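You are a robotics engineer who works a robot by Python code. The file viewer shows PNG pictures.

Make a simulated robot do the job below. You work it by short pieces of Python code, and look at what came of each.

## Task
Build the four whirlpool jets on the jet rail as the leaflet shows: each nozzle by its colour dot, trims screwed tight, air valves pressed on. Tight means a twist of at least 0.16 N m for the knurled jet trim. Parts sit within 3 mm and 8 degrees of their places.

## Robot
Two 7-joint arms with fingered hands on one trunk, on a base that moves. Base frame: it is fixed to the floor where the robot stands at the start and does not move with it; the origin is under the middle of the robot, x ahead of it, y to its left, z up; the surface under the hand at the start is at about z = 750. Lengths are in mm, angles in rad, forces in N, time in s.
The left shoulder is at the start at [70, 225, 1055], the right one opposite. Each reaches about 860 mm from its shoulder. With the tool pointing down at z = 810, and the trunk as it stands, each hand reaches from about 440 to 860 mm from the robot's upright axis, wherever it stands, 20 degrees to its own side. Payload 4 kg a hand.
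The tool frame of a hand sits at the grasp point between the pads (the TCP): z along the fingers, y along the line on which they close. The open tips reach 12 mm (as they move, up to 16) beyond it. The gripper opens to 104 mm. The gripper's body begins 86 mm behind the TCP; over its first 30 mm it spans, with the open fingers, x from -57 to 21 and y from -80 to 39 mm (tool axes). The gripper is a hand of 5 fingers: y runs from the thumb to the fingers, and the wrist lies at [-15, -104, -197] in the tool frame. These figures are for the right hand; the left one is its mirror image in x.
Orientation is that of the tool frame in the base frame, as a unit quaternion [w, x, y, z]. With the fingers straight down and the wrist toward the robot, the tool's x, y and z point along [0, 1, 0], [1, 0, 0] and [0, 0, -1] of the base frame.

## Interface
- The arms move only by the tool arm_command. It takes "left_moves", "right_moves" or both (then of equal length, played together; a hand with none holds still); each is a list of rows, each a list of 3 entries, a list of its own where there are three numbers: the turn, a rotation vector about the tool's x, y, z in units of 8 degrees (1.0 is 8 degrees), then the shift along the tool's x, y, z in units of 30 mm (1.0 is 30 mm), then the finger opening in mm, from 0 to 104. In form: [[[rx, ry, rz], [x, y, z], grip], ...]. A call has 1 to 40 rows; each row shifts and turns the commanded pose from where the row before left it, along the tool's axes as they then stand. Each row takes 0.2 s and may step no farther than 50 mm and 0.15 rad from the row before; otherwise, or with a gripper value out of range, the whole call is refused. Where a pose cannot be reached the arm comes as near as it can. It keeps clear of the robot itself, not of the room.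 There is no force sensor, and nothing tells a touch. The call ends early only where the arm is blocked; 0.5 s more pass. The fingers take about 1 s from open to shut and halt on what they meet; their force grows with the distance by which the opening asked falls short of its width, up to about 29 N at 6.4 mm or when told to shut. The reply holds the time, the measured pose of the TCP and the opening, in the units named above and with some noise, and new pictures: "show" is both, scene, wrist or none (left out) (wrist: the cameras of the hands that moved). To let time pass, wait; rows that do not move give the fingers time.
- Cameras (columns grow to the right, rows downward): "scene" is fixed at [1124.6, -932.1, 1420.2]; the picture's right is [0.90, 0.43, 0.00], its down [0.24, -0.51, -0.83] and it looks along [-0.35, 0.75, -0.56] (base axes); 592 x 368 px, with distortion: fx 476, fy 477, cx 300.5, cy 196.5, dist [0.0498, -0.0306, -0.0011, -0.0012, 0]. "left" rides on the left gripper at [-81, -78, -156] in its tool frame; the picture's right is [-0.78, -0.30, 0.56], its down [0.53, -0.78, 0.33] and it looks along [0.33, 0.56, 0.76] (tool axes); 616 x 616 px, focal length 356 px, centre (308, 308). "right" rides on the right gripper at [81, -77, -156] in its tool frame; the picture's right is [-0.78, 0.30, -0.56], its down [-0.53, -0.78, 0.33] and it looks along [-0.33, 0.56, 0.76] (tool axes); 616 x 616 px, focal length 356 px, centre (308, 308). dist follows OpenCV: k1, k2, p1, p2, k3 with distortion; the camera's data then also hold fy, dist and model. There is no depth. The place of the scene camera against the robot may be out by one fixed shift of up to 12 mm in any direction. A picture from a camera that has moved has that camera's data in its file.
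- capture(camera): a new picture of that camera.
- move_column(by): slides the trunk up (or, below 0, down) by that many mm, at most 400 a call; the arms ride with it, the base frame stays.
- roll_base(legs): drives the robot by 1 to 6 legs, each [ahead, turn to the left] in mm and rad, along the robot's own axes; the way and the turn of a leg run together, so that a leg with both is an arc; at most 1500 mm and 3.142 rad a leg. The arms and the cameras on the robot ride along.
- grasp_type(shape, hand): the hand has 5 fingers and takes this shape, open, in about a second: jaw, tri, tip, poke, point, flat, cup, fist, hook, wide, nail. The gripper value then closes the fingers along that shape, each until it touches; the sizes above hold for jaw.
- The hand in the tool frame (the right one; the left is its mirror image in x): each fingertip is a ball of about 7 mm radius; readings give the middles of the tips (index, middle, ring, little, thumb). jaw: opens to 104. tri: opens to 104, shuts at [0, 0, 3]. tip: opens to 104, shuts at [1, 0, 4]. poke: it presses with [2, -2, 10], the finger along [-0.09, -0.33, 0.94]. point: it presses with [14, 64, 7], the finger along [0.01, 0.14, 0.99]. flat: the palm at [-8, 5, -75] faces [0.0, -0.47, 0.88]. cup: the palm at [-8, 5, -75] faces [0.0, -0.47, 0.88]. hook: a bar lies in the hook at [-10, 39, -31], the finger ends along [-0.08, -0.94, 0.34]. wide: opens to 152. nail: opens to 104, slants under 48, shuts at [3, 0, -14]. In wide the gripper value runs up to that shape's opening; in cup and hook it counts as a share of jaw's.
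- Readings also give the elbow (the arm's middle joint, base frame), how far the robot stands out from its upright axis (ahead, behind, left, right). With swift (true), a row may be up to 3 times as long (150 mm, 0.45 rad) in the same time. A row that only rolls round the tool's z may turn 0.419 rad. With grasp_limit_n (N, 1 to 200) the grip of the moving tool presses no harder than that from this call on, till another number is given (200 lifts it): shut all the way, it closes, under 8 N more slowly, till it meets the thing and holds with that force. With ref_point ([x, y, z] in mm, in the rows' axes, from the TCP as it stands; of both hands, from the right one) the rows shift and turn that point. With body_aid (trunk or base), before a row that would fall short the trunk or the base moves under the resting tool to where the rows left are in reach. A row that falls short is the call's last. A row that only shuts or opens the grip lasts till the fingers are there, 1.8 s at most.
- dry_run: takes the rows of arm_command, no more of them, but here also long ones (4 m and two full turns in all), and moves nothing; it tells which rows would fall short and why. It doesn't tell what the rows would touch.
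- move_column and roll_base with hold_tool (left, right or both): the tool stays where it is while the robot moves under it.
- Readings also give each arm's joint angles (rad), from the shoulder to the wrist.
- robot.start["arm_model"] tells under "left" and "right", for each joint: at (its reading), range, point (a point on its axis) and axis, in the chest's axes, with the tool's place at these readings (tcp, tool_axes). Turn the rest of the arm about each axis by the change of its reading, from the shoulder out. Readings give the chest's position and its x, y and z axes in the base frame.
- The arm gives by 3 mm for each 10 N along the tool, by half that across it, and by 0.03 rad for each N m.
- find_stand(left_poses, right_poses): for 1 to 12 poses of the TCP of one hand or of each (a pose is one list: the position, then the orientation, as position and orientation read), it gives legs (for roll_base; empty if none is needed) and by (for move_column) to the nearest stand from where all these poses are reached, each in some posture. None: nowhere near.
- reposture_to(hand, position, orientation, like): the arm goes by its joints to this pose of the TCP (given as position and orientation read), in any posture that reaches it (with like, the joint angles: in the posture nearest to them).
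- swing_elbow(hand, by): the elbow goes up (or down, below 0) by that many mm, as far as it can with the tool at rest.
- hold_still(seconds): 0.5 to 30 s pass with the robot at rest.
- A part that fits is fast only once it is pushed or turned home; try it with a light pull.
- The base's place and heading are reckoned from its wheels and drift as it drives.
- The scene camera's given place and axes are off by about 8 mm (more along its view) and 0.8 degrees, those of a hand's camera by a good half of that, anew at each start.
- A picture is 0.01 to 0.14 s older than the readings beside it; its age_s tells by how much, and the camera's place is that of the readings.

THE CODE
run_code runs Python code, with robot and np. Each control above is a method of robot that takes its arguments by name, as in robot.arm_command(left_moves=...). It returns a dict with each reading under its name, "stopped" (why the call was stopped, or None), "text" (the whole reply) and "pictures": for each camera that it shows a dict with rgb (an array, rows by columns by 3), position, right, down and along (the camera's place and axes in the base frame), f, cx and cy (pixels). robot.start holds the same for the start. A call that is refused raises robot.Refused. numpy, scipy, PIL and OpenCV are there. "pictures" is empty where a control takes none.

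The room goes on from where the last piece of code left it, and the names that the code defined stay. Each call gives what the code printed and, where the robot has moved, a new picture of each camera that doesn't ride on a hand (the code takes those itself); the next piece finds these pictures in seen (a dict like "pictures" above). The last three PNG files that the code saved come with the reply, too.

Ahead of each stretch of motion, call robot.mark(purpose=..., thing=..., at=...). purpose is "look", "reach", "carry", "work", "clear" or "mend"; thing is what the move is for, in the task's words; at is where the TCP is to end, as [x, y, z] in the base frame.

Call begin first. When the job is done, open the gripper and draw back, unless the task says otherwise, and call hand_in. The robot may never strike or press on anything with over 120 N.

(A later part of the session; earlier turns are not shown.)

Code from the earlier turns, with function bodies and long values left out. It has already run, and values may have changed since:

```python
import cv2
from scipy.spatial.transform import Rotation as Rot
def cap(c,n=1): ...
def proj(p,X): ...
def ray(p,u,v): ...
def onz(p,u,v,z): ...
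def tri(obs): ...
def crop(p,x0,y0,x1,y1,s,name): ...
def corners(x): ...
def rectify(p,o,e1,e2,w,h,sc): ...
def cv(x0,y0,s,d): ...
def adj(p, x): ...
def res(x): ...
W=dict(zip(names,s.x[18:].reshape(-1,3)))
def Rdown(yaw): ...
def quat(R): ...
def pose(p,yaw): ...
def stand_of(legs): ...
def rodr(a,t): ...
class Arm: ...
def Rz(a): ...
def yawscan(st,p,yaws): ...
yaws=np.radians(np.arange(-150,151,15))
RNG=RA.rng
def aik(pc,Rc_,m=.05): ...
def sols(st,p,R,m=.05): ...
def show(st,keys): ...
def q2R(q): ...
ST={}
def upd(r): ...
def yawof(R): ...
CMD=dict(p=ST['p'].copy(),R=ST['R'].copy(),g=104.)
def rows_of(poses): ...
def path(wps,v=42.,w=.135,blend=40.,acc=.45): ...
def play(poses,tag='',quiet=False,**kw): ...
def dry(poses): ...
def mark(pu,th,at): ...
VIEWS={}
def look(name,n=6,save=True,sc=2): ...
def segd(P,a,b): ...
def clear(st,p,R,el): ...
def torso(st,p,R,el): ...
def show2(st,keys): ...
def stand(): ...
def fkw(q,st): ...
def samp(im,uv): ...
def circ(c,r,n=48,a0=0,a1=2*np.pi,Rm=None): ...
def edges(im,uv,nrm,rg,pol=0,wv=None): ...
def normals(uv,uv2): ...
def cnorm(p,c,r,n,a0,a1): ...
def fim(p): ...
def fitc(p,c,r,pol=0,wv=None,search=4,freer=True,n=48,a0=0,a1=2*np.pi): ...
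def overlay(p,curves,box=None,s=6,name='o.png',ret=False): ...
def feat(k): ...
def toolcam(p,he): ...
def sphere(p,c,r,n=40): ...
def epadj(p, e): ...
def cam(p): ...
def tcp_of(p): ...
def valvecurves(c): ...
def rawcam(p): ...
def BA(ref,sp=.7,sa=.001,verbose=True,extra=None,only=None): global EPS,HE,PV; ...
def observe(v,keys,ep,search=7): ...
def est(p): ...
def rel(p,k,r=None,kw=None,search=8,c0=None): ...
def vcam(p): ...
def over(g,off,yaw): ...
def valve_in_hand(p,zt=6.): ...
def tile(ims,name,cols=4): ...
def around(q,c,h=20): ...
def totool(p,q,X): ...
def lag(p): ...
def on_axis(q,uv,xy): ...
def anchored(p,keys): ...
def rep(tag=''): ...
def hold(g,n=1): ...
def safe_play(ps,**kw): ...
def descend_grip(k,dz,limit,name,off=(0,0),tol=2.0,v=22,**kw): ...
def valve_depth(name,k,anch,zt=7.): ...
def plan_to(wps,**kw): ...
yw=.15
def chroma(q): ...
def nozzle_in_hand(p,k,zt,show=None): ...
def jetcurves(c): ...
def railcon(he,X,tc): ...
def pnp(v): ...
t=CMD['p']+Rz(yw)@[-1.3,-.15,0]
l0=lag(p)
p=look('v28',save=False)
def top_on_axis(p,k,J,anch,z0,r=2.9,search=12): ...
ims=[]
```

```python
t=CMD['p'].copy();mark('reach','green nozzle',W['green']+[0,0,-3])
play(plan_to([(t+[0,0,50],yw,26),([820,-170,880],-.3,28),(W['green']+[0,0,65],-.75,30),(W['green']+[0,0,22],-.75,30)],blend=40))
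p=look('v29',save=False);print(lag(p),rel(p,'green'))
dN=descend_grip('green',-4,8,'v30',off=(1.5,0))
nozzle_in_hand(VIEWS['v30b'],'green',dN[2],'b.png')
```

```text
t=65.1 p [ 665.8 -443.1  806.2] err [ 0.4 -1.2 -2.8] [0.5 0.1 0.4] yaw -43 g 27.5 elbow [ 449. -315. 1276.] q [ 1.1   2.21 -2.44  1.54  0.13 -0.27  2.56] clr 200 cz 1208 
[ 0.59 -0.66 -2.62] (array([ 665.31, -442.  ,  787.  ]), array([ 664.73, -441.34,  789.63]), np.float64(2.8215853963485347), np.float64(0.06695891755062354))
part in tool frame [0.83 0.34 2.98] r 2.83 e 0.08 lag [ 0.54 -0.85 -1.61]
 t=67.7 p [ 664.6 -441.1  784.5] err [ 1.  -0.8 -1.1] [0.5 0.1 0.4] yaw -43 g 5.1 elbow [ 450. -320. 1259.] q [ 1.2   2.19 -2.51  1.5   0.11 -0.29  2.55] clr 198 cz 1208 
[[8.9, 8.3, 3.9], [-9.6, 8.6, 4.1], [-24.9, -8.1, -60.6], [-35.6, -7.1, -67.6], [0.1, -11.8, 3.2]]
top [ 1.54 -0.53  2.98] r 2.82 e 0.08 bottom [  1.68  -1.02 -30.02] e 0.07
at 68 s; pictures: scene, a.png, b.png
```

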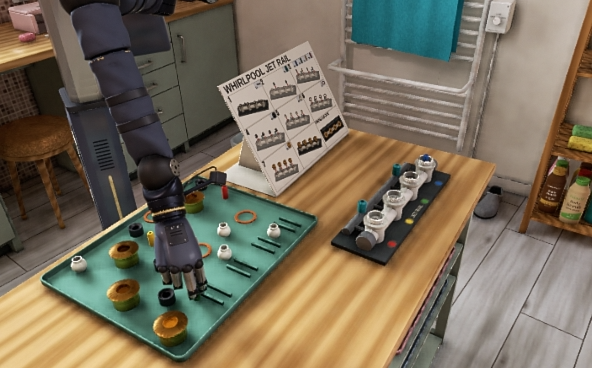

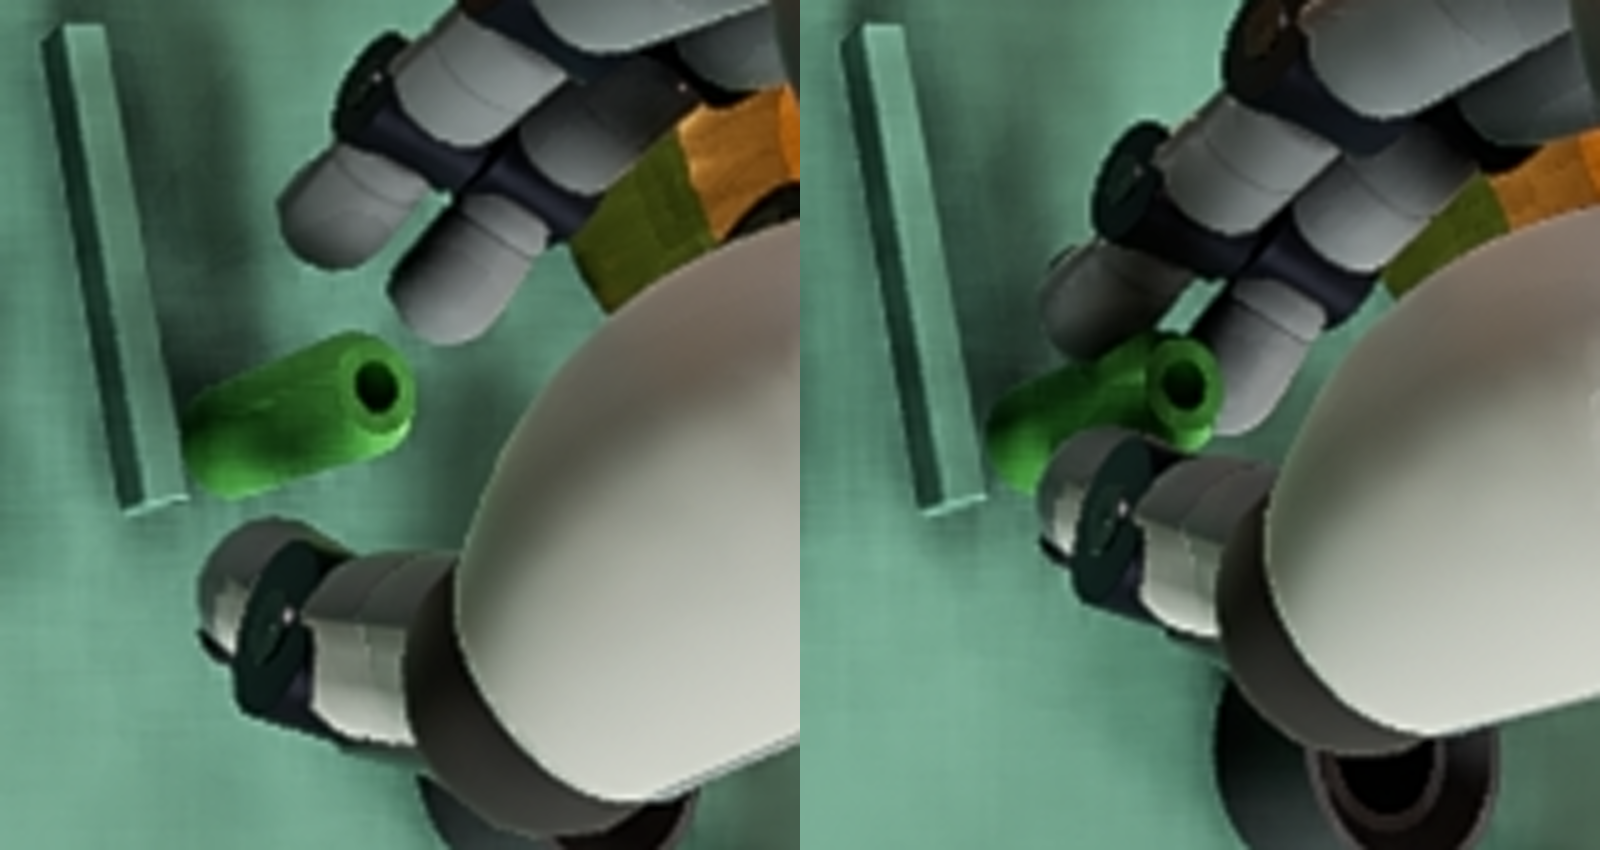

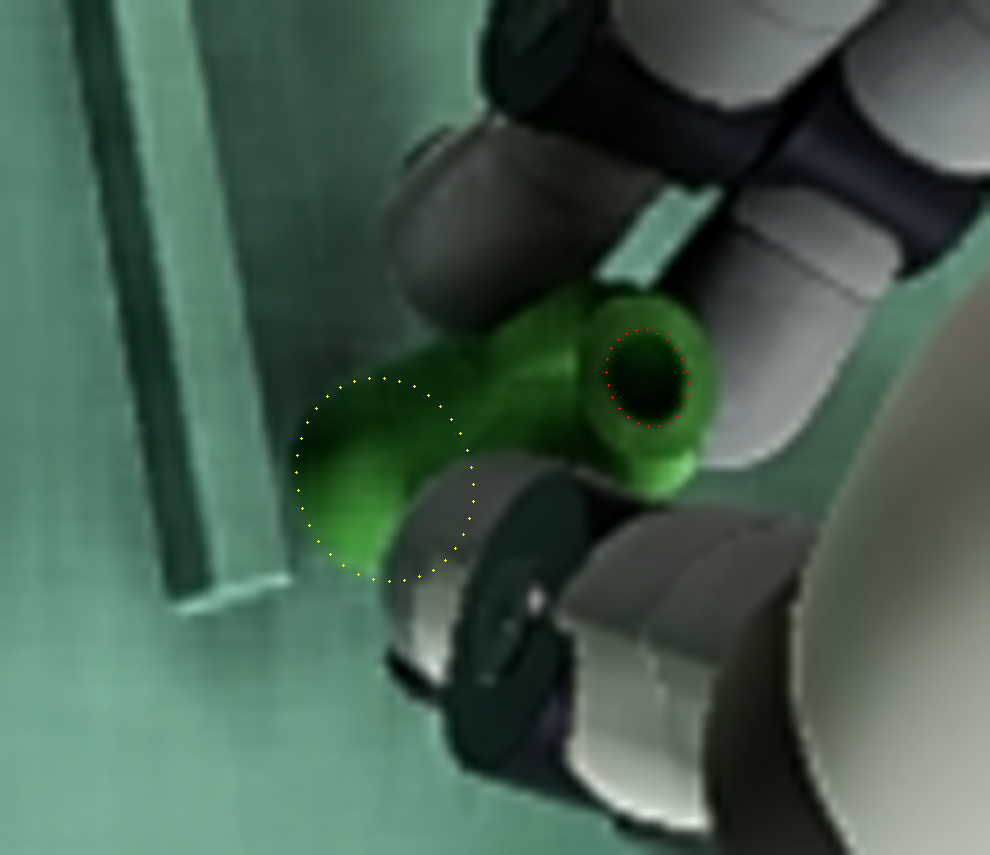

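```python
def sync(p,rot=None):
    CMD['p']=CMD['p']+lag(p)
    if rot is not None: CMD['R']=Rot.from_rotvec(np.radians(rot)).as_matrix()@CMD['R']
sync(VIEWS['v30b'],[.4,0,.25])
def carry_to(J,off,hov,yw,lift=85,via=None,**kw):
    t=CMD['p'].copy();y0=yawof(CMD['R']);tg=over(W[J],off,yw);zc=max(tg[2]+hov+15,t[2]+lift)
    d=(t-tg)[:2];d/=np.linalg.norm(d)
    wps=[(np.r_[t[:2],zc-10],y0,0)]+(via or [])+[(np.r_[tg[:2]+6*d,zc+5],yw,0),(tg+[0,0,hov],yw,0)]
    return play(plan_to(wps,blend=45,**kw))
yw=.05;mark('carry','green nozzle',W['J3']+[0,0,12])
carry_to('J3',[1.6,-1,-30],20,yw)
p=look('v31');print(lag(p))
observe('v31','J3 J2 V2',3,search=4);q=pnp('v31');s_,up=totool(p,q,W['J3']-[0,0,12]);c1,c2=nozzle_in_hand(p,'green',3.,'b.png');print(s_,up)
overlay(q,jetcurves(W['J3']),box=[200,320,340,440],s=8,name='a.png')
```

```text
t=71.7 p [947.   51.  868.7] err [ 1.2 -1.8 -2.7] [ 0.1  0.1 -0.1] yaw 3 g 4.4 elbow [ 606. -160. 1105.] q [ 0.23  1.24 -0.25  1.26  0.79 -1.    0.86] clr 86 cz 1209 
[ 1.18 -1.56 -2.56]
v31  J3(-1.2,0.1 r16.01 e0.21) J2(-1.2,0.7 r15.68 e0.19) V2(-1.1,-0.3 r4.38 e0.07)
pnp [ 0.53 -1.06 -0.38] res px [ 0.   0.   0.1  0.  -0.1 -0.1]
top [ 2.15 -0.24  3.  ] r 2.87 e 0.08 bottom [  1.37  -0.6  -30.  ] e 0.09
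[ -0.26   0.29 -60.44] [-0.  0.  1.]
at 72 s; pictures: scene, w.png, b.png, a.png
```

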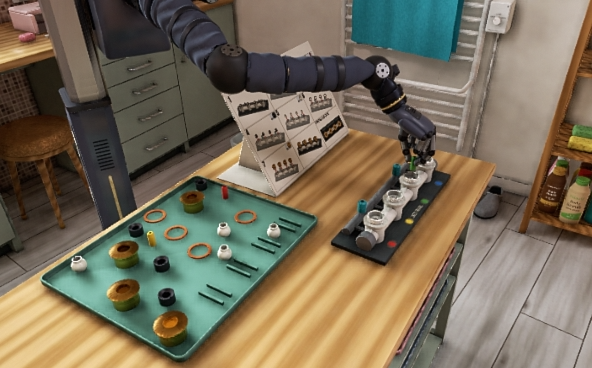

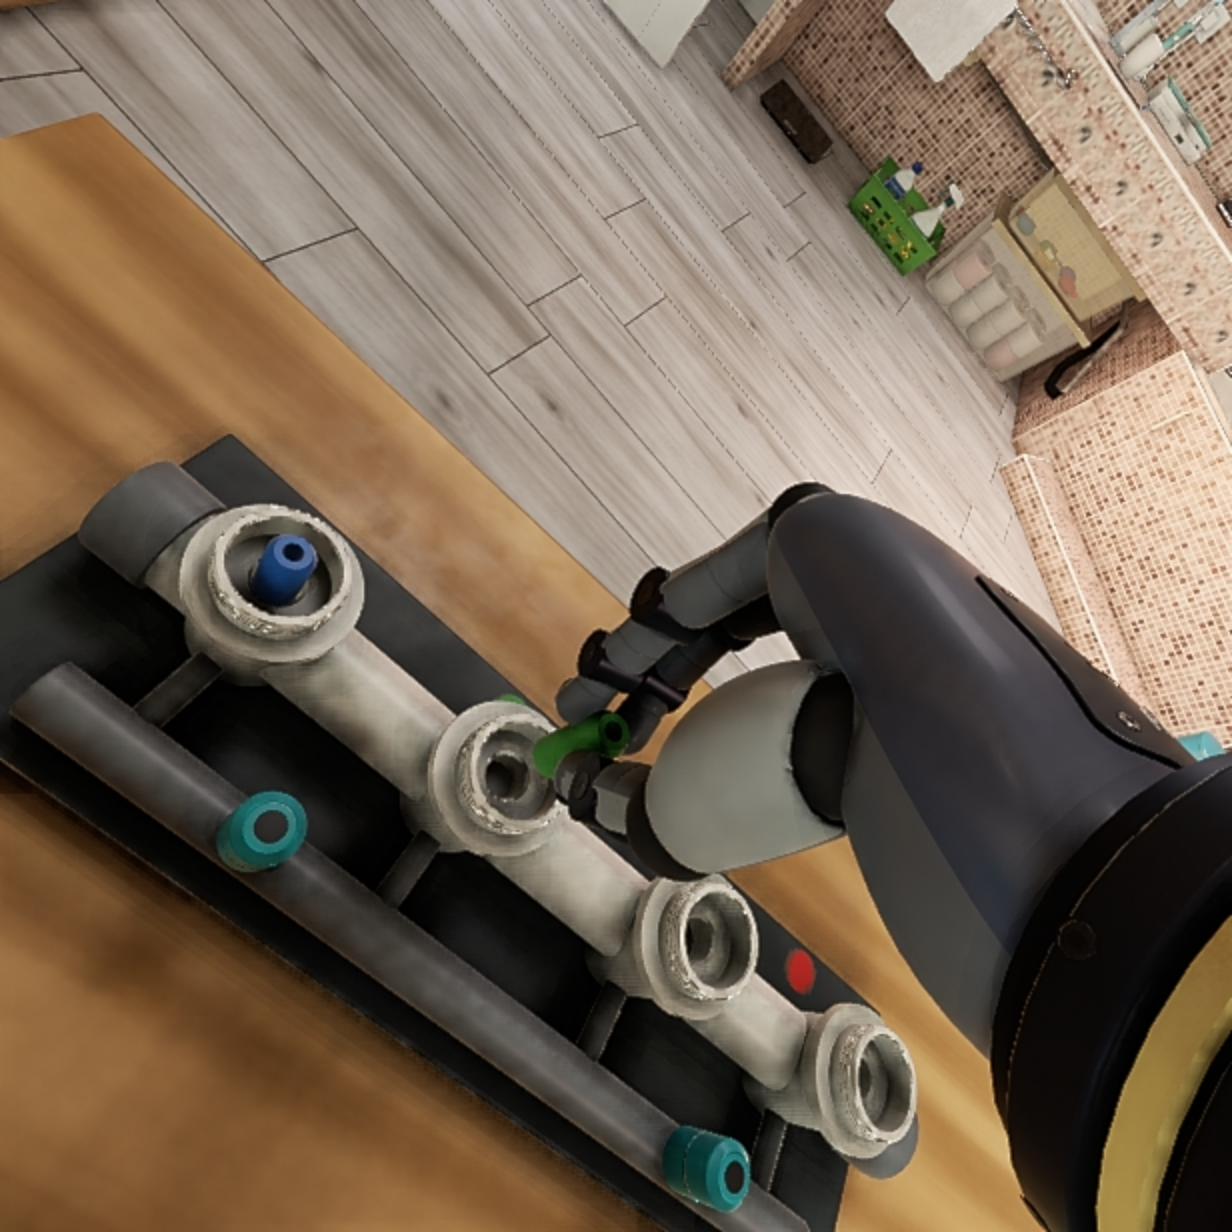

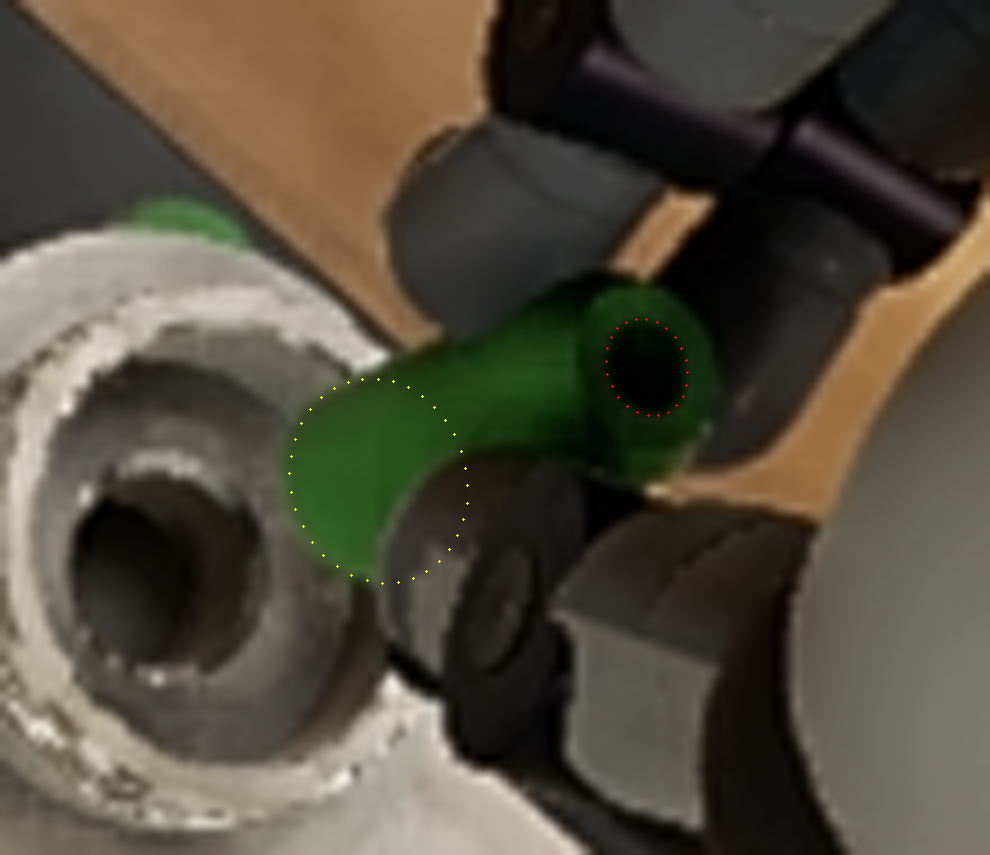

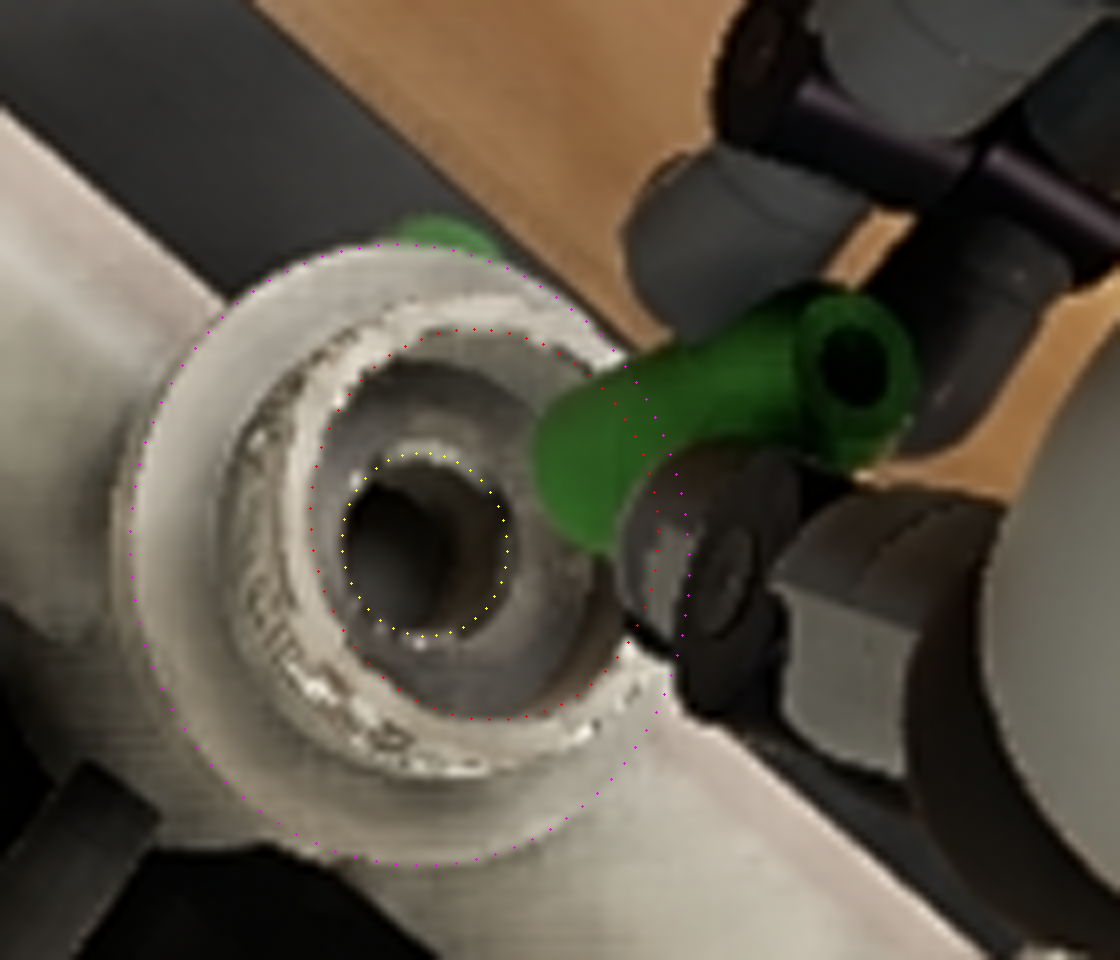

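```python
def lower(dxy,dz,steps=(.18,.46,.69,.82,.92,1),**kw):
    t=CMD['p']+Rz(yawof(CMD['R']))@[dxy[0],dxy[1],0]
    return play([(t-[0,0,dz*s],CMD['R'],CMD['g']) for s in steps],**kw)
def nozzle_insert(k,J,s_,c2,anch,name):
    p=VIEWS[list(VIEWS)[-1]];l0=lag(p)
    lower((s_-c2)[:2],-s_[2]-12-12)
    p=look(name+'a',save=False);dl=lag(p)-l0;print('lag change',dl)
    q=vcam(p);c,r,e=fitc(q,c1,2.9,search=5,**feat(k)[1]);print('top moved',c-c1)
    if dl[2]>1.6 or np.linalg.norm(c-c1)>1.6: crop(p,215,320,345,420,9,'a.png');raise RuntimeError('check')
    mark('clear',k+' nozzle',CMD['p']+[0,0,40]);play(hold(26),quiet=True)
    p2=look(name+'b',save=False);top_on_axis(p2,k,J,anch,W[J][2]+10)
    tile([cv2.resize(x['rgb'][320:430,215:345],None,fx=6,fy=6,interpolation=cv2.INTER_CUBIC) for x in(p,p2)],'a.png')
nozzle_insert('green','J3',s_,c2,['V2','J4'],'v32')
```

```text
t=73.3 p [946.9  52.5 835.5] err [ 2.8 -1.2  0.5] [ 0.2 -0.2 -0.2] yaw 3 g 3.3 elbow [ 601. -155. 1088.] q [ 0.23  1.18 -0.27  1.21  0.74 -0.94  0.87] clr 74 cz 1209 
lag change [0.57 0.84 2.65]
top moved [-0.44 -0.45  0.  ]
Traceback (most recent call last):
  File "code56", line 14, in <module>
    nozzle_insert('green','J3',s_,c2,['V2','J4'],'v32')
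    ~~~~~~~~~~~~~^^^^^^^^^^^^^^^^^^^^^^^^^^^^^^^^^^^^^^
  File "code56", line 10, in nozzle_insert
    if dl[2]>1.6 or np.linalg.norm(c-c1)>1.6: crop(p,215,320,345,420,9,'a.png');raise RuntimeError('check')
                                                                                ^^^^^^^^^^^^^^^^^^^^^^^^^^^
RuntimeError: check
at 73 s; pictures: scene, a.png
```

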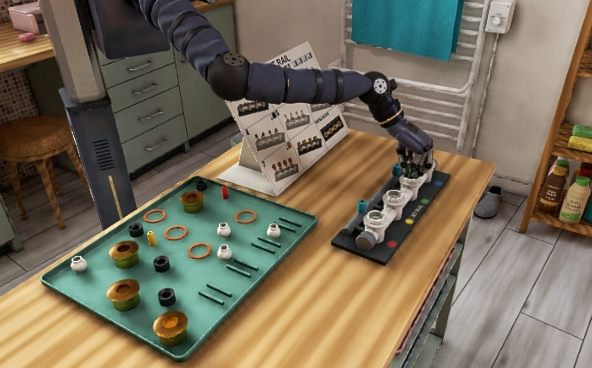

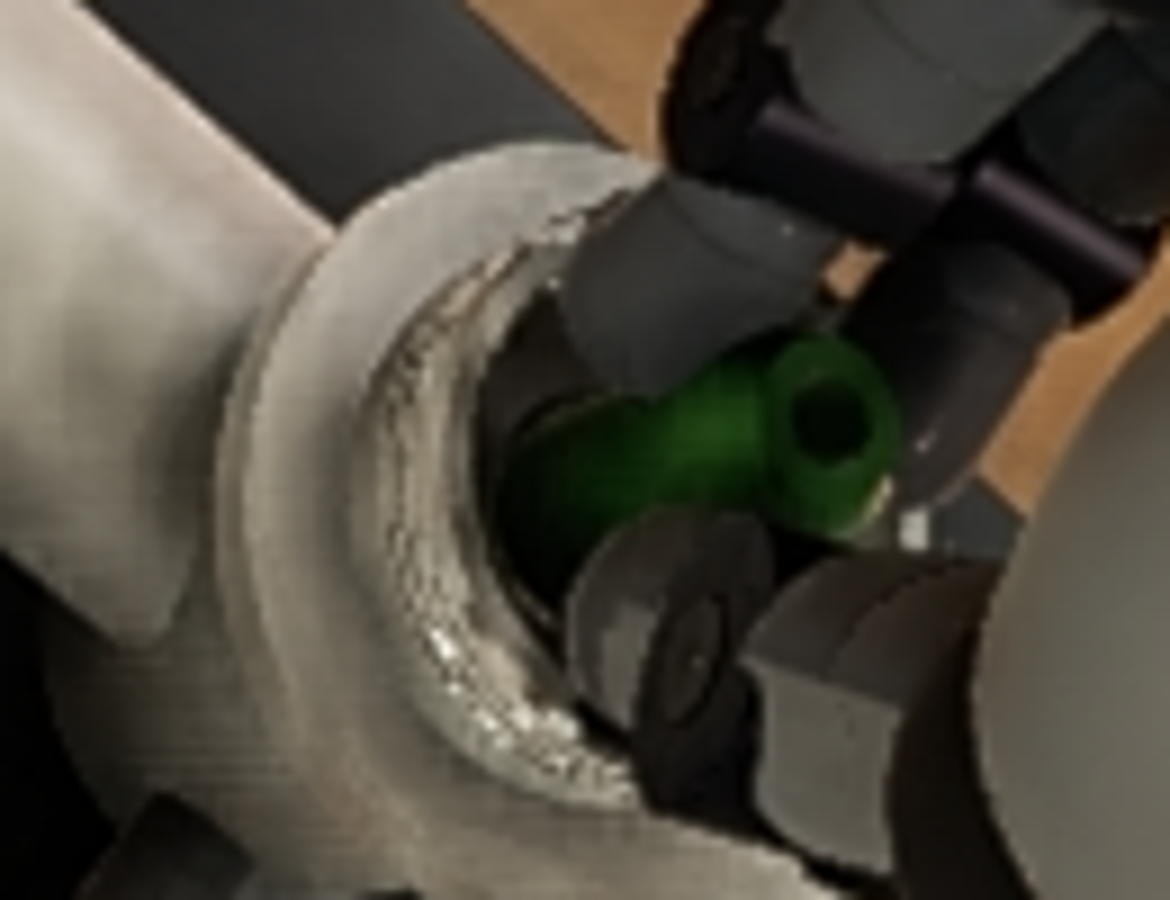

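```python
mark('clear','green nozzle',CMD['p']+[0,0,40]);play(hold(26))
p2=look('v32b',save=False);top_on_axis(p2,'green','J3',['V2','J4'],W['J3'][2]+10);print(lag(p2))
crop(p2,215,320,345,420,7,'a.png')
print(W['yellow'],W['red'],W['s1'],W['t1'])
for k in ['yellow','red']:
    show2(stand(),[k])
```

```text
t=74.8 p [946.3  54.5 832.7] err [ 2.2  0.8 -2.3] [ 0.1 -0.1 -0.2] yaw 3 g 27.9 elbow [ 599. -152. 1084.] q [ 0.23  1.18 -0.27  1.2   0.74 -0.94  0.87] clr 71 cz 1209 
green top over rim 10.5 side [-0.01 -0.01] r 2.80 e 0.11 anchor [-0.06 -0.07  0.  ]
[ 1.8   0.66 -2.38]
[ 483.04 -347.5   787.02] [ 532.52 -123.07  788.43] [ 451.4  -110.04  773.24] [ 481.39 -194.74  788.4 ]
(100.3, 51.7, np.float64(0.9593002936613169), 1208.8) shoulder [324.71 -20.16]
  yellow 1185432222|35765532121
(100.3, 51.7, np.float64(0.9593002936613169), 1208.8) shoulder [324.71 -20.16]
     red ..........|343........
at 75 s; pictures: scene, a.png
```

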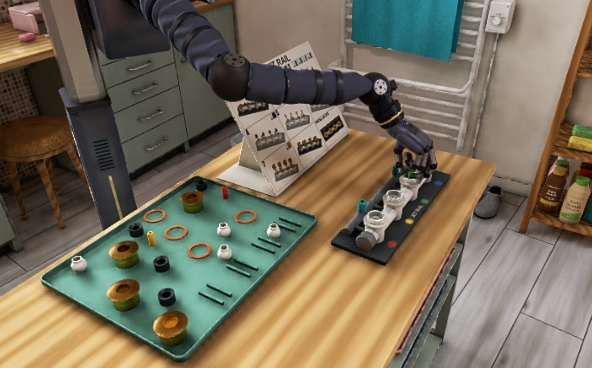

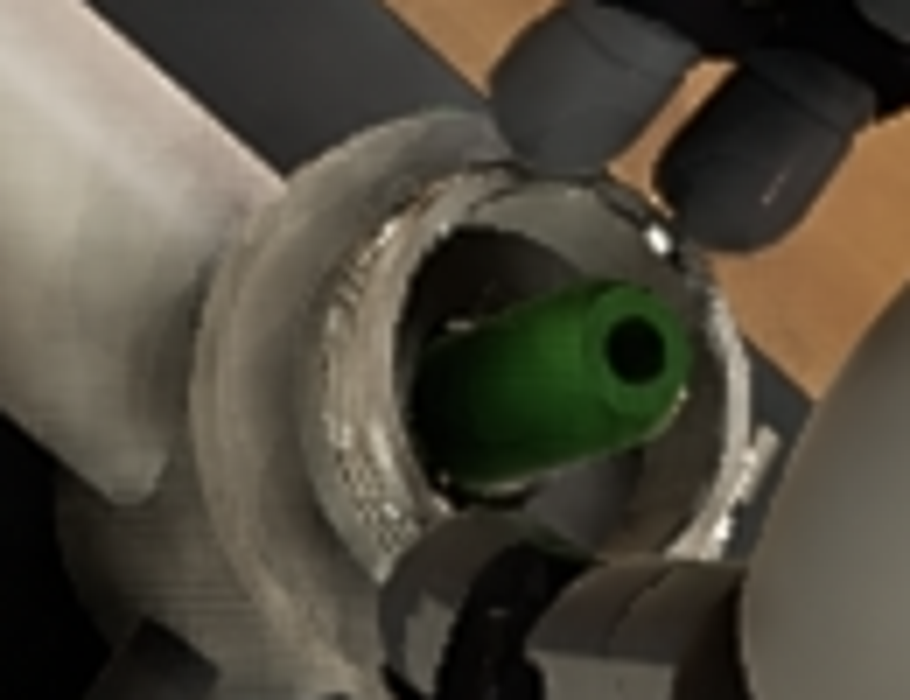

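```python
sync(p2)
def fetch_path(tgt,yw,g,hov=22,lift=50,via=None,top=65):
    t=CMD['p'].copy();y0=yawof(CMD['R']);tgt=np.array(tgt,float)
    if via is None: via=[([800,-190,880],.5*(y0+yw),g)] if t[1]>-60 else []
    return [(t+[0,0,lift],y0,CMD['g'])]+via+[(tgt+[0,0,top],yw,g),(tgt+[0,0,hov],yw,g)]
for y_ in (-.5,-.8):
    print(y_,dry(path(fetch_path(W['yellow'],y_,30),blend=40)))
```

```text
-0.5 right hand would fall short: row 18, 19 (row 18: joint 2, 3 at its end (1 is at the shoulder); short by 30.0 mm and 0.017 rad; another posture of the arm reaches the last pose; with body_aid the robot looks for a place from which the rows are in reach)
right fingertips at the last pose, as now bent (base frame): [[505.0, -349.0, 807.0], [499.0, -366.0, 807.0], [465.0, -365.0, 867.0], [458.0, -374.0, 874.0], [463.0, -336.0, 808.0]]
-0.8 right hand would fall short: row 18, 19 (row 18: joint 2, 3 at its end (1 is at the shoulder); short by 12.0 mm and 0.0 rad; another posture of the arm reaches the last pose; with body_aid the robot looks for a place from which the rows are in reach)
right fingertips at the last pose, as now bent (base frame): [[504.0, -355.0, 807.0], [492.0, -369.0, 807.0], [460.0, -359.0, 867.0], [450.0, -365.0, 874.0], [467.0, -331.0, 808.0]]
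at 75 s; pictures: scene
```

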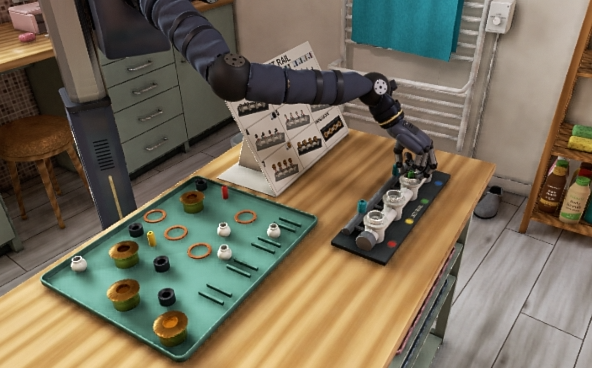

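```python
W['red']=np.array([531.,-127,787]);W['s1']=np.array([448.5,-113.5,772]);W['s2']=np.array([425.5,-330.5,772]);W['s3']=np.array([549.5,-397.5,772]);W['s4']=np.array([616.5,-466.5,772]);W['t3']=np.array([547.5,-500,787]);W['t4']=np.array([679.,-530,787])
def show3(st,keys):
    print(np.round(st,2),'yaws -150..150; up-branch | down-branch')
    for k in keys:
        a=b=''
        for yw_ in yaws:
            ok=[]
            for dz in (-8,70):
                p=W[k]+[0,0,dz];R=Rdown(yw_);Q,E=sols(st,p,R,.02);n=m=0
                for q,e in zip(Q,E):
                    if e[2]>900 and clear(st,p,R,e)>25 and torso(st,p,R,e)>0:
                        if q[1]>1.57:n+=1
                        else:m+=1
                ok.append((n,m))
            n,m=np.min(ok,0);z='|' if abs(yw_)<.01 else ''
            a+=z+(str(min(9,(n+1)//2)) if n else '.');b+=z+(str(min(9,(m+1)//2)) if m else '.')
        print('  %6s'%k,a,' ',b)
show3(stand(),'yellow red s1 s2 s3 s4 b2 b4 r1 r3 r4 t1 t2 t3'.split())
```

```text
[ 100.3    51.7     0.96 1208.8 ] yaws -150..150; up-branch | down-branch
  yellow 22674321.1|11...122355   8899755433|46654443335
     red ..........|.3.........   ..........|.6.........
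      s1 ..........|....123469.   ..........|...1345799.
      s2 34322111.1|11..1112123   57665211.1|13354333323
      s3 9998853111|11111136993   7999998877|99765422133
      s4 9999764222|2499.......   9999999999|9999.......
      b2 2467999887|75456667999   8997999999|99997548999
      b4 ...11.2357|5555..66753   9874445689|98652323221
      r1 3.........|.3325678899   856.......|.7898659999
      r3 11644211..|1....122355   8797776433|44565655457
      r4 4321.121.1|..1..11.122   3566532..1|..123553344
      t1 9.........|.1123366888   7.........|11345799999
      t2 9764311111|2331..33331   7999753356|98753321.21
      t3 66644211.3|6999.......   9999999999|9999.......
at 75 s; pictures: none, as the robot has not moved
```

```python
MID=RNG.mean(1);HALF=(RNG[:,1]-RNG[:,0])/2
def floor_at(P):
    # height of what stands under a point: rail or tray parts
    return 862. if (P[0]>840 and -200<P[1]<220) and TRIMS else (846. if (P[0]>840 and -200<P[1]<220) else 790.)
TRIMS=False
def jplan(tgt,yw,q0=None,drop=12,down=True,minclr=45,show=3,zlow=None):
    st=stand();q0=np.array(ST['r']['right_joint angles']) if q0 is None else q0;R=Rdown(yw)
    Q,E=sols(st,tgt,R,.12);out=[]
    for q,e in zip(Q,E):
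        if down is True and q[1]>1.42: continue
        if e[2]<920 or torso(st,np.array(tgt),R,e)<15: continue
        T=[fkw(q0+(q-q0)*t,st) for t in np.linspace(0,1,13)]
        clr=min(clear(st,*t) for t in T[1:]);h=min(t[0][2]-drop-floor_at(t[0]) for t in T);to=min(torso(st,*t) for t in T)
        a,b=T[0][0],T[-1][0];dev=max(segd(t[0][None],a,b) for t in T);tilt=max(np.degrees(np.arccos(min(1,-t[1][2,2]))) for t in T)
        mar=np.minimum(q-RNG[:,0],RNG[:,1]-q).min()
        cost=np.linalg.norm(q-q0)+2*max(0,.45-mar)*3+max(0,80-clr)/30+dev/150+max(0,q[1]-1.2)*3
        if clr>minclr and h>8 and to>5: out.append((cost,q,e,clr,h,dev,tilt,mar))
    out.sort(key=lambda o:o[0])
    for o in out[:show]:print('cost %.2f'%o[0],o[1],o[2].round(),'clr %.0f h %.0f dev %.0f tilt %.0f margin %.2f'%o[3:])
    return out[0][1] if out else None
def repost(tgt,yw,q):
    r=upd(robot.reposture_to(hand='right',position=[float(v) for v in tgt],orientation=[float(v) for v in quat(Rdown(yw))],like=[float(v) for v in q]))
    CMD.update(p=np.array(tgt,float),R=Rdown(yw));rep()
    if r['stopped']: raise RuntimeError(r['text'])
qn=np.array(ST['r']['right_joint angles']);Q,E=sols(stand(),CMD['p']+[0,0,45],Rdown(yw));q0=Q[np.linalg.norm(Q-qn,axis=1).argmin()];print(q0)
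for y_ in (-.5,-.8,0): print(y_);jplan(W['yellow']+[0,0,50],y_,q0)
```

```text
[ 0.24  1.26 -0.27  1.28  0.81 -1.01  0.87]
-0.5
cost 10.97 [ 1.45  1.4   2.31  2.14 -0.67 -1.49 -2.34] [ 616. -175. 1190.] clr 98 h 20 dev 683 tilt 73 margin 0.25
-0.8
cost 10.38 [ 1.51  1.3   2.29  2.21 -0.49 -1.34 -2.11] [ 630. -146. 1191.] clr 96 h 20 dev 688 tilt 77 margin 0.27
cost 10.49 [ 1.76  1.34  2.09  2.21 -0.51 -1.3  -2.18] [ 624. -160. 1210.] clr 97 h 20 dev 710 tilt 80 margin 0.31
cost 10.76 [ 2.09  1.37  1.81  2.21 -0.53 -1.26 -2.25] [ 617. -174. 1228.] clr 98 h 20 dev 732 tilt 84 margin 0.31
0
at 75 s; pictures: none, as the robot has not moved
```

```python
st=stand()
for y_ in (-.5,-1.2):
    tgt=W['yellow']+[0,0,50];R=Rdown(y_);Q,E=sols(st,tgt,R,.02);print(y_)
    for q,e in zip(Q,E):
        T=[fkw(q0+(q-q0)*t,st) for t in np.linspace(0,1,13)]
        if abs(q[6])<2.9 and (q[6]>0):print(q,e.round(),'torso %.0f clr %.0f h %.0f'%(min(torso(st,*t) for t in T),min(clear(st,*t) for t in T),min(t[0][2]-12-floor_at(t[0]) for t in T)))
```

```text
-0.5
[-1.07 -0.32  1.38  2.14  0.84 -0.91  0.24] [  95. -200. 1053.] torso 46 clr -8 h -77
[-1.   -0.33  1.45  2.14  0.84 -0.97  0.17] [  99. -187. 1034.] torso 32 clr -5 h -64
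[-0.92 -0.34  1.52  2.14  0.84 -1.03  0.11] [ 106. -175. 1015.] torso 17 clr -3 h -51
[-0.84 -0.34  1.59  2.14  0.83 -1.09  0.05] [ 114. -162.  997.] torso 3 clr -1 h -38
-1.2
[-1.08 -0.2   1.22  2.25  0.32 -1.32  1.24] [ 122. -228. 1050.] torso 64 clr -12 h -83
[-1.01 -0.22  1.28  2.25  0.31 -1.34  1.16] [ 124. -213. 1030.] torso 49 clr -11 h -72
[-0.93 -0.24  1.34  2.25  0.29 -1.37  1.09] [ 127. -197. 1012.] torso 34 clr -10 h -61
[-0.86 -0.26  1.4   2.25  0.27 -1.39  1.01] [ 132. -182.  994.] torso 18 clr -10 h -48
[-0.78 -0.27  1.46  2.25  0.25 -1.41  0.93] [ 139. -166.  977.] torso 1 clr -9 h -42
[-0.7  -0.27  1.53  2.25  0.23 -1.43  0.85] [ 149. -150.  961.] torso -17 clr -9 h -29
[-0.62 -0.27  1.59  2.25  0.21 -1.45  0.77] [ 159. -134.  946.] torso -36 clr -9 h -22
[-0.54 -0.27  1.66  2.25  0.19 -1.46  0.69] [ 172. -118.  932.] torso -49 clr -8 h -5
[-0.46 -0.26  1.72  2.25  0.16 -1.48  0.61] [ 186. -102.  920.] torso -42 clr -9 h 9
[-0.38 -0.25  1.78  2.25  0.13 -1.49  0.53] [202. -87. 909.] torso -31 clr -10 h 16
[-0.31 -0.23  1.84  2.25  0.11 -1.5   0.45] [219. -73. 900.] torso -20 clr -11 h 20
[-0.23 -0.21  1.9   2.25  0.08 -1.51  0.37] [237. -59. 892.] torso -10 clr -12 h 20
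[-0.16 -0.18  1.95  2.25  0.05 -1.51  0.29] [257. -45. 886.] torso -0 clr -14 h 20
[-0.09 -0.15  2.01  2.25  0.02 -1.52  0.21] [277. -33. 882.] torso 9 clr -18 h 20
[-0.02 -0.12  2.06  2.25 -0.   -1.52  0.12] [299. -21. 879.] torso 19 clr -21 h 20
[ 0.05 -0.08  2.11  2.25 -0.03 -1.52  0.04] [321. -11. 878.] torso 28 clr -26 h 20
[ 0.98  2.45 -2.5   2.25  0.15 -0.88  2.84] [ 381. -321. 1334.] torso 243 clr 91 h 20
[ 1.04  2.51 -2.49  2.25  0.18 -0.89  2.73] [ 358. -327. 1328.] torso 231 clr 91 h 20
at 75 s; pictures: none, as the robot has not moved
```

```python
def show4(st,keys):
    print(np.round(st,2),'natural postures, yaws -150..150')
    for k in keys:
        a=''
        for yw_ in yaws:
            ok=[]
            for dz in ((-8,45) if k[0]!='J' else (5,70)):
                p=W[k]+[0,0,dz];R=Rdown(yw_);Q,E=sols(st,p,R,.05)
                ok.append(sum(1 for q,e in zip(Q,E) if e[2]>930 and q[2]<1.0 and q[1]>.2 and clear(st,p,R,e)>25 and torso(st,p,R,e)>5))
            n=min(ok);a+=('|' if abs(yw_)<.01 else '')+(str(min(9,(n+1)//2)) if n else '.')
        print('  %6s'%k,a)
for h in (.5,.35):
    show4((100,52,h,1209),'J1 J2 J3 yellow red s1 s2 b4 r1 r3 r4 t1 t2'.split())
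```

```text
[ 100.    52.     0.5 1209. ] natural postures, yaws -150..150
      J1 ......9999|9999.......
      J2 .......999|9999.......
      J3 .........9|999........
  yellow ..56887658|75567899999
     red ..........|.99........
      s1 ..........|...47899998
      s2 6566531122|34556789999
      b4 7799975323|31123579986
      r1 52........|.9999999987
      r3 4114797766|68979999999
      r4 653235..1.|12345689988
      t1 5.........|.6799999999
      t2 3479999987|54567899999
[ 100.     52.      0.35 1209.  ] natural postures, yaws -150..150
      J1 .......999|999........
      J2 ........99|999........
      J3 ..........|...........
  yellow 2.14799999|99899999999
     red ..........|.99........
      s1 .......1..|...99999998
      s2 4114986445|67999999999
      b4 3699999986|46779999997
      r1 5.........|.9999999998
      r3 5212589998|99978999988
      r4 5331189.32|24578889997
      t1 5.........|.9999999987
      t2 .359999999|97999999998
at 75 s; pictures: none, as the robot has not moved
```

```python
EP=[3]
def turn_base(a):
    r=upd(robot.roll_base(legs=[[0,float(a)]]));EP[0]+=1
    if r['stopped'] or 'cut short' in r['text']: print(r['text']);raise RuntimeError('base')
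    p=look('turn%d'%EP[0],n=1,save=False);t,R=est(p);CMD['p']=t;CMD['R']=Rdown(yawof(R));print('base',r['robot x, y, heading']);rep()
play(plan_to([(CMD['p']+[0,0,48],yw,28)],v=35),quiet=True)
mark('reach','yellow nozzle',W['yellow']+[0,0,-4])
turn_base(-.46)
play(plan_to([(W['yellow']+[25,0,62],-.5,30),(W['yellow']+[0,0,45],-.5,30),(W['yellow']+[0,0,22],-.5,30)],blend=30))
p=look('v33');print(lag(p),rel(p,'yellow'))
```

```text
base [98.7, 54.9, 0.509]
 t=77.6 p [ 862.7 -313.6  882.4] err [ 0.6 -0.   0.4] [-0.1 -0.1 -0. ] yaw -23 g 26.3 elbow [ 460. -362. 1107.] q [ 0.23  1.25 -0.23  1.29  0.79 -1.03  0.86] clr 210 cz 1209 
 t=80.6 p [ 486.1 -347.5  806.2] err [ 3.1  0.  -2.8] [ 0.2 -0.1  0.1] yaw -29 g 28.6 elbow [ 390. -405. 1299.] q [ 0.36  1.94 -1.83  2.26 -0.36 -0.9   2.76] clr 163 cz 1208 
[ 2.48 -0.11 -2.29] (array([ 484.38, -346.15,  787.02]), array([ 481.9 , -346.04,  789.31]), np.float64(2.8112681530271275), np.float64(0.07868530627256629))
at 81 s; pictures: scene, w.png
```

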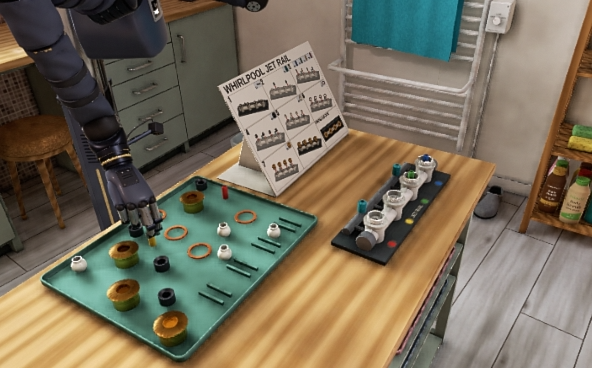

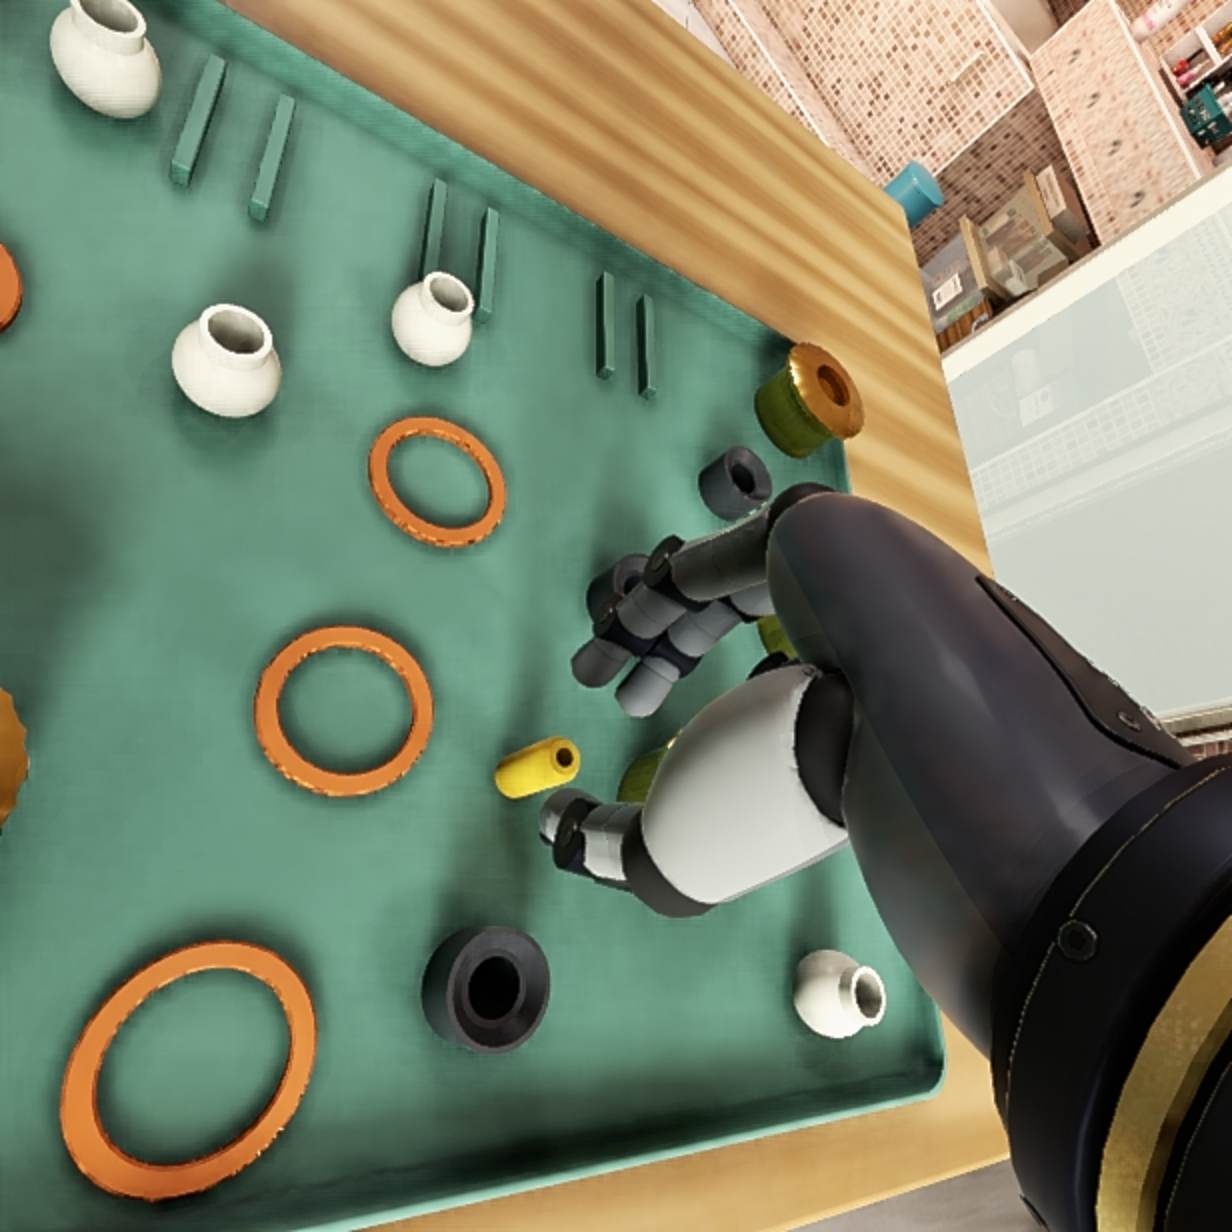

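```python
observe('v33','yellow r2 r3 r4 b2 b3 b4',EP[0])
dN=descend_grip('yellow',-4,8,'v34',off=(1.5,0))
c1,c2=nozzle_in_hand(VIEWS['v34b'],'yellow',dN[2])
assert np.linalg.norm((c1-c2)[:2])<3.5
yw=.05;mark('carry','yellow nozzle',W['J2']+[0,0,13])
t=CMD['p'].copy();tg=over(W['J2'],c2,yw)
play(plan_to([(t+[0,0,60],-.5,0),([760,-190,880],-.15,0),(tg+[-8,-5,38],yw,0),(tg+[0,0,20],yw,0)],blend=40))
p=look('v35');print(lag(p))
observe('v35','J1 J2 V1',EP[0],search=6)
```

```text
v33  yellow(1.3,1.3 r2.81 e0.08) r2(0.8,1.3 r25.59 e0.27) r3(1.3,1.4 r25.51 e0.19) r4(1.2,1.0 r25.37 e0.17) b2(1.0,1.2 r7.19 e0.06) b3(0.7,1.4 r7.16 e0.07) b4(1.7,1.9 r7.02 e0.07)
part in tool frame [2.37 0.73 2.86] r 2.88 e 0.08 lag [ 0.57 -0.32 -1.15]
 t=83.0 p [ 481.8 -345.6  783.5] err [ 1.2 -0.3 -1.8] [ 0.3 -0.1  0.1] yaw -29 g 6.2 elbow [ 399. -409. 1275.] q [ 0.36  1.85 -1.86  2.22 -0.38 -0.94  2.79] clr 165 cz 1208 
[[9.9, 7.4, 3.7], [-9.5, 7.7, 4.2], [-25.2, -6.8, -56.8], [-36.4, -8.3, -62.2], [-0.4, -14.2, 3.1]]
top [ 0.38 -0.21  2.86] r 2.80 e 0.11 bottom [ -0.92  -0.76 -30.14] e 0.07
 t=86.8 p [938.3 -45.2 871.5] err [ 3.7 -2.9 -0.2] [-0.2 -0.  -0.3] yaw 3 g 6.5 elbow [ 556. -200. 1065.] q [ 0.9   0.76 -0.67  0.99  0.65 -1.04  0.54] clr 96 cz 1209 
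[ 3.43 -2.4   0.12]
v35  J1(0.7,0.3 r15.69 e0.13) J2(0.5,0.7 r15.86 e0.21) V1(1.1,0.2 r4.36 e0.07)
at 87 s; pictures: scene, a.png, w.png
```

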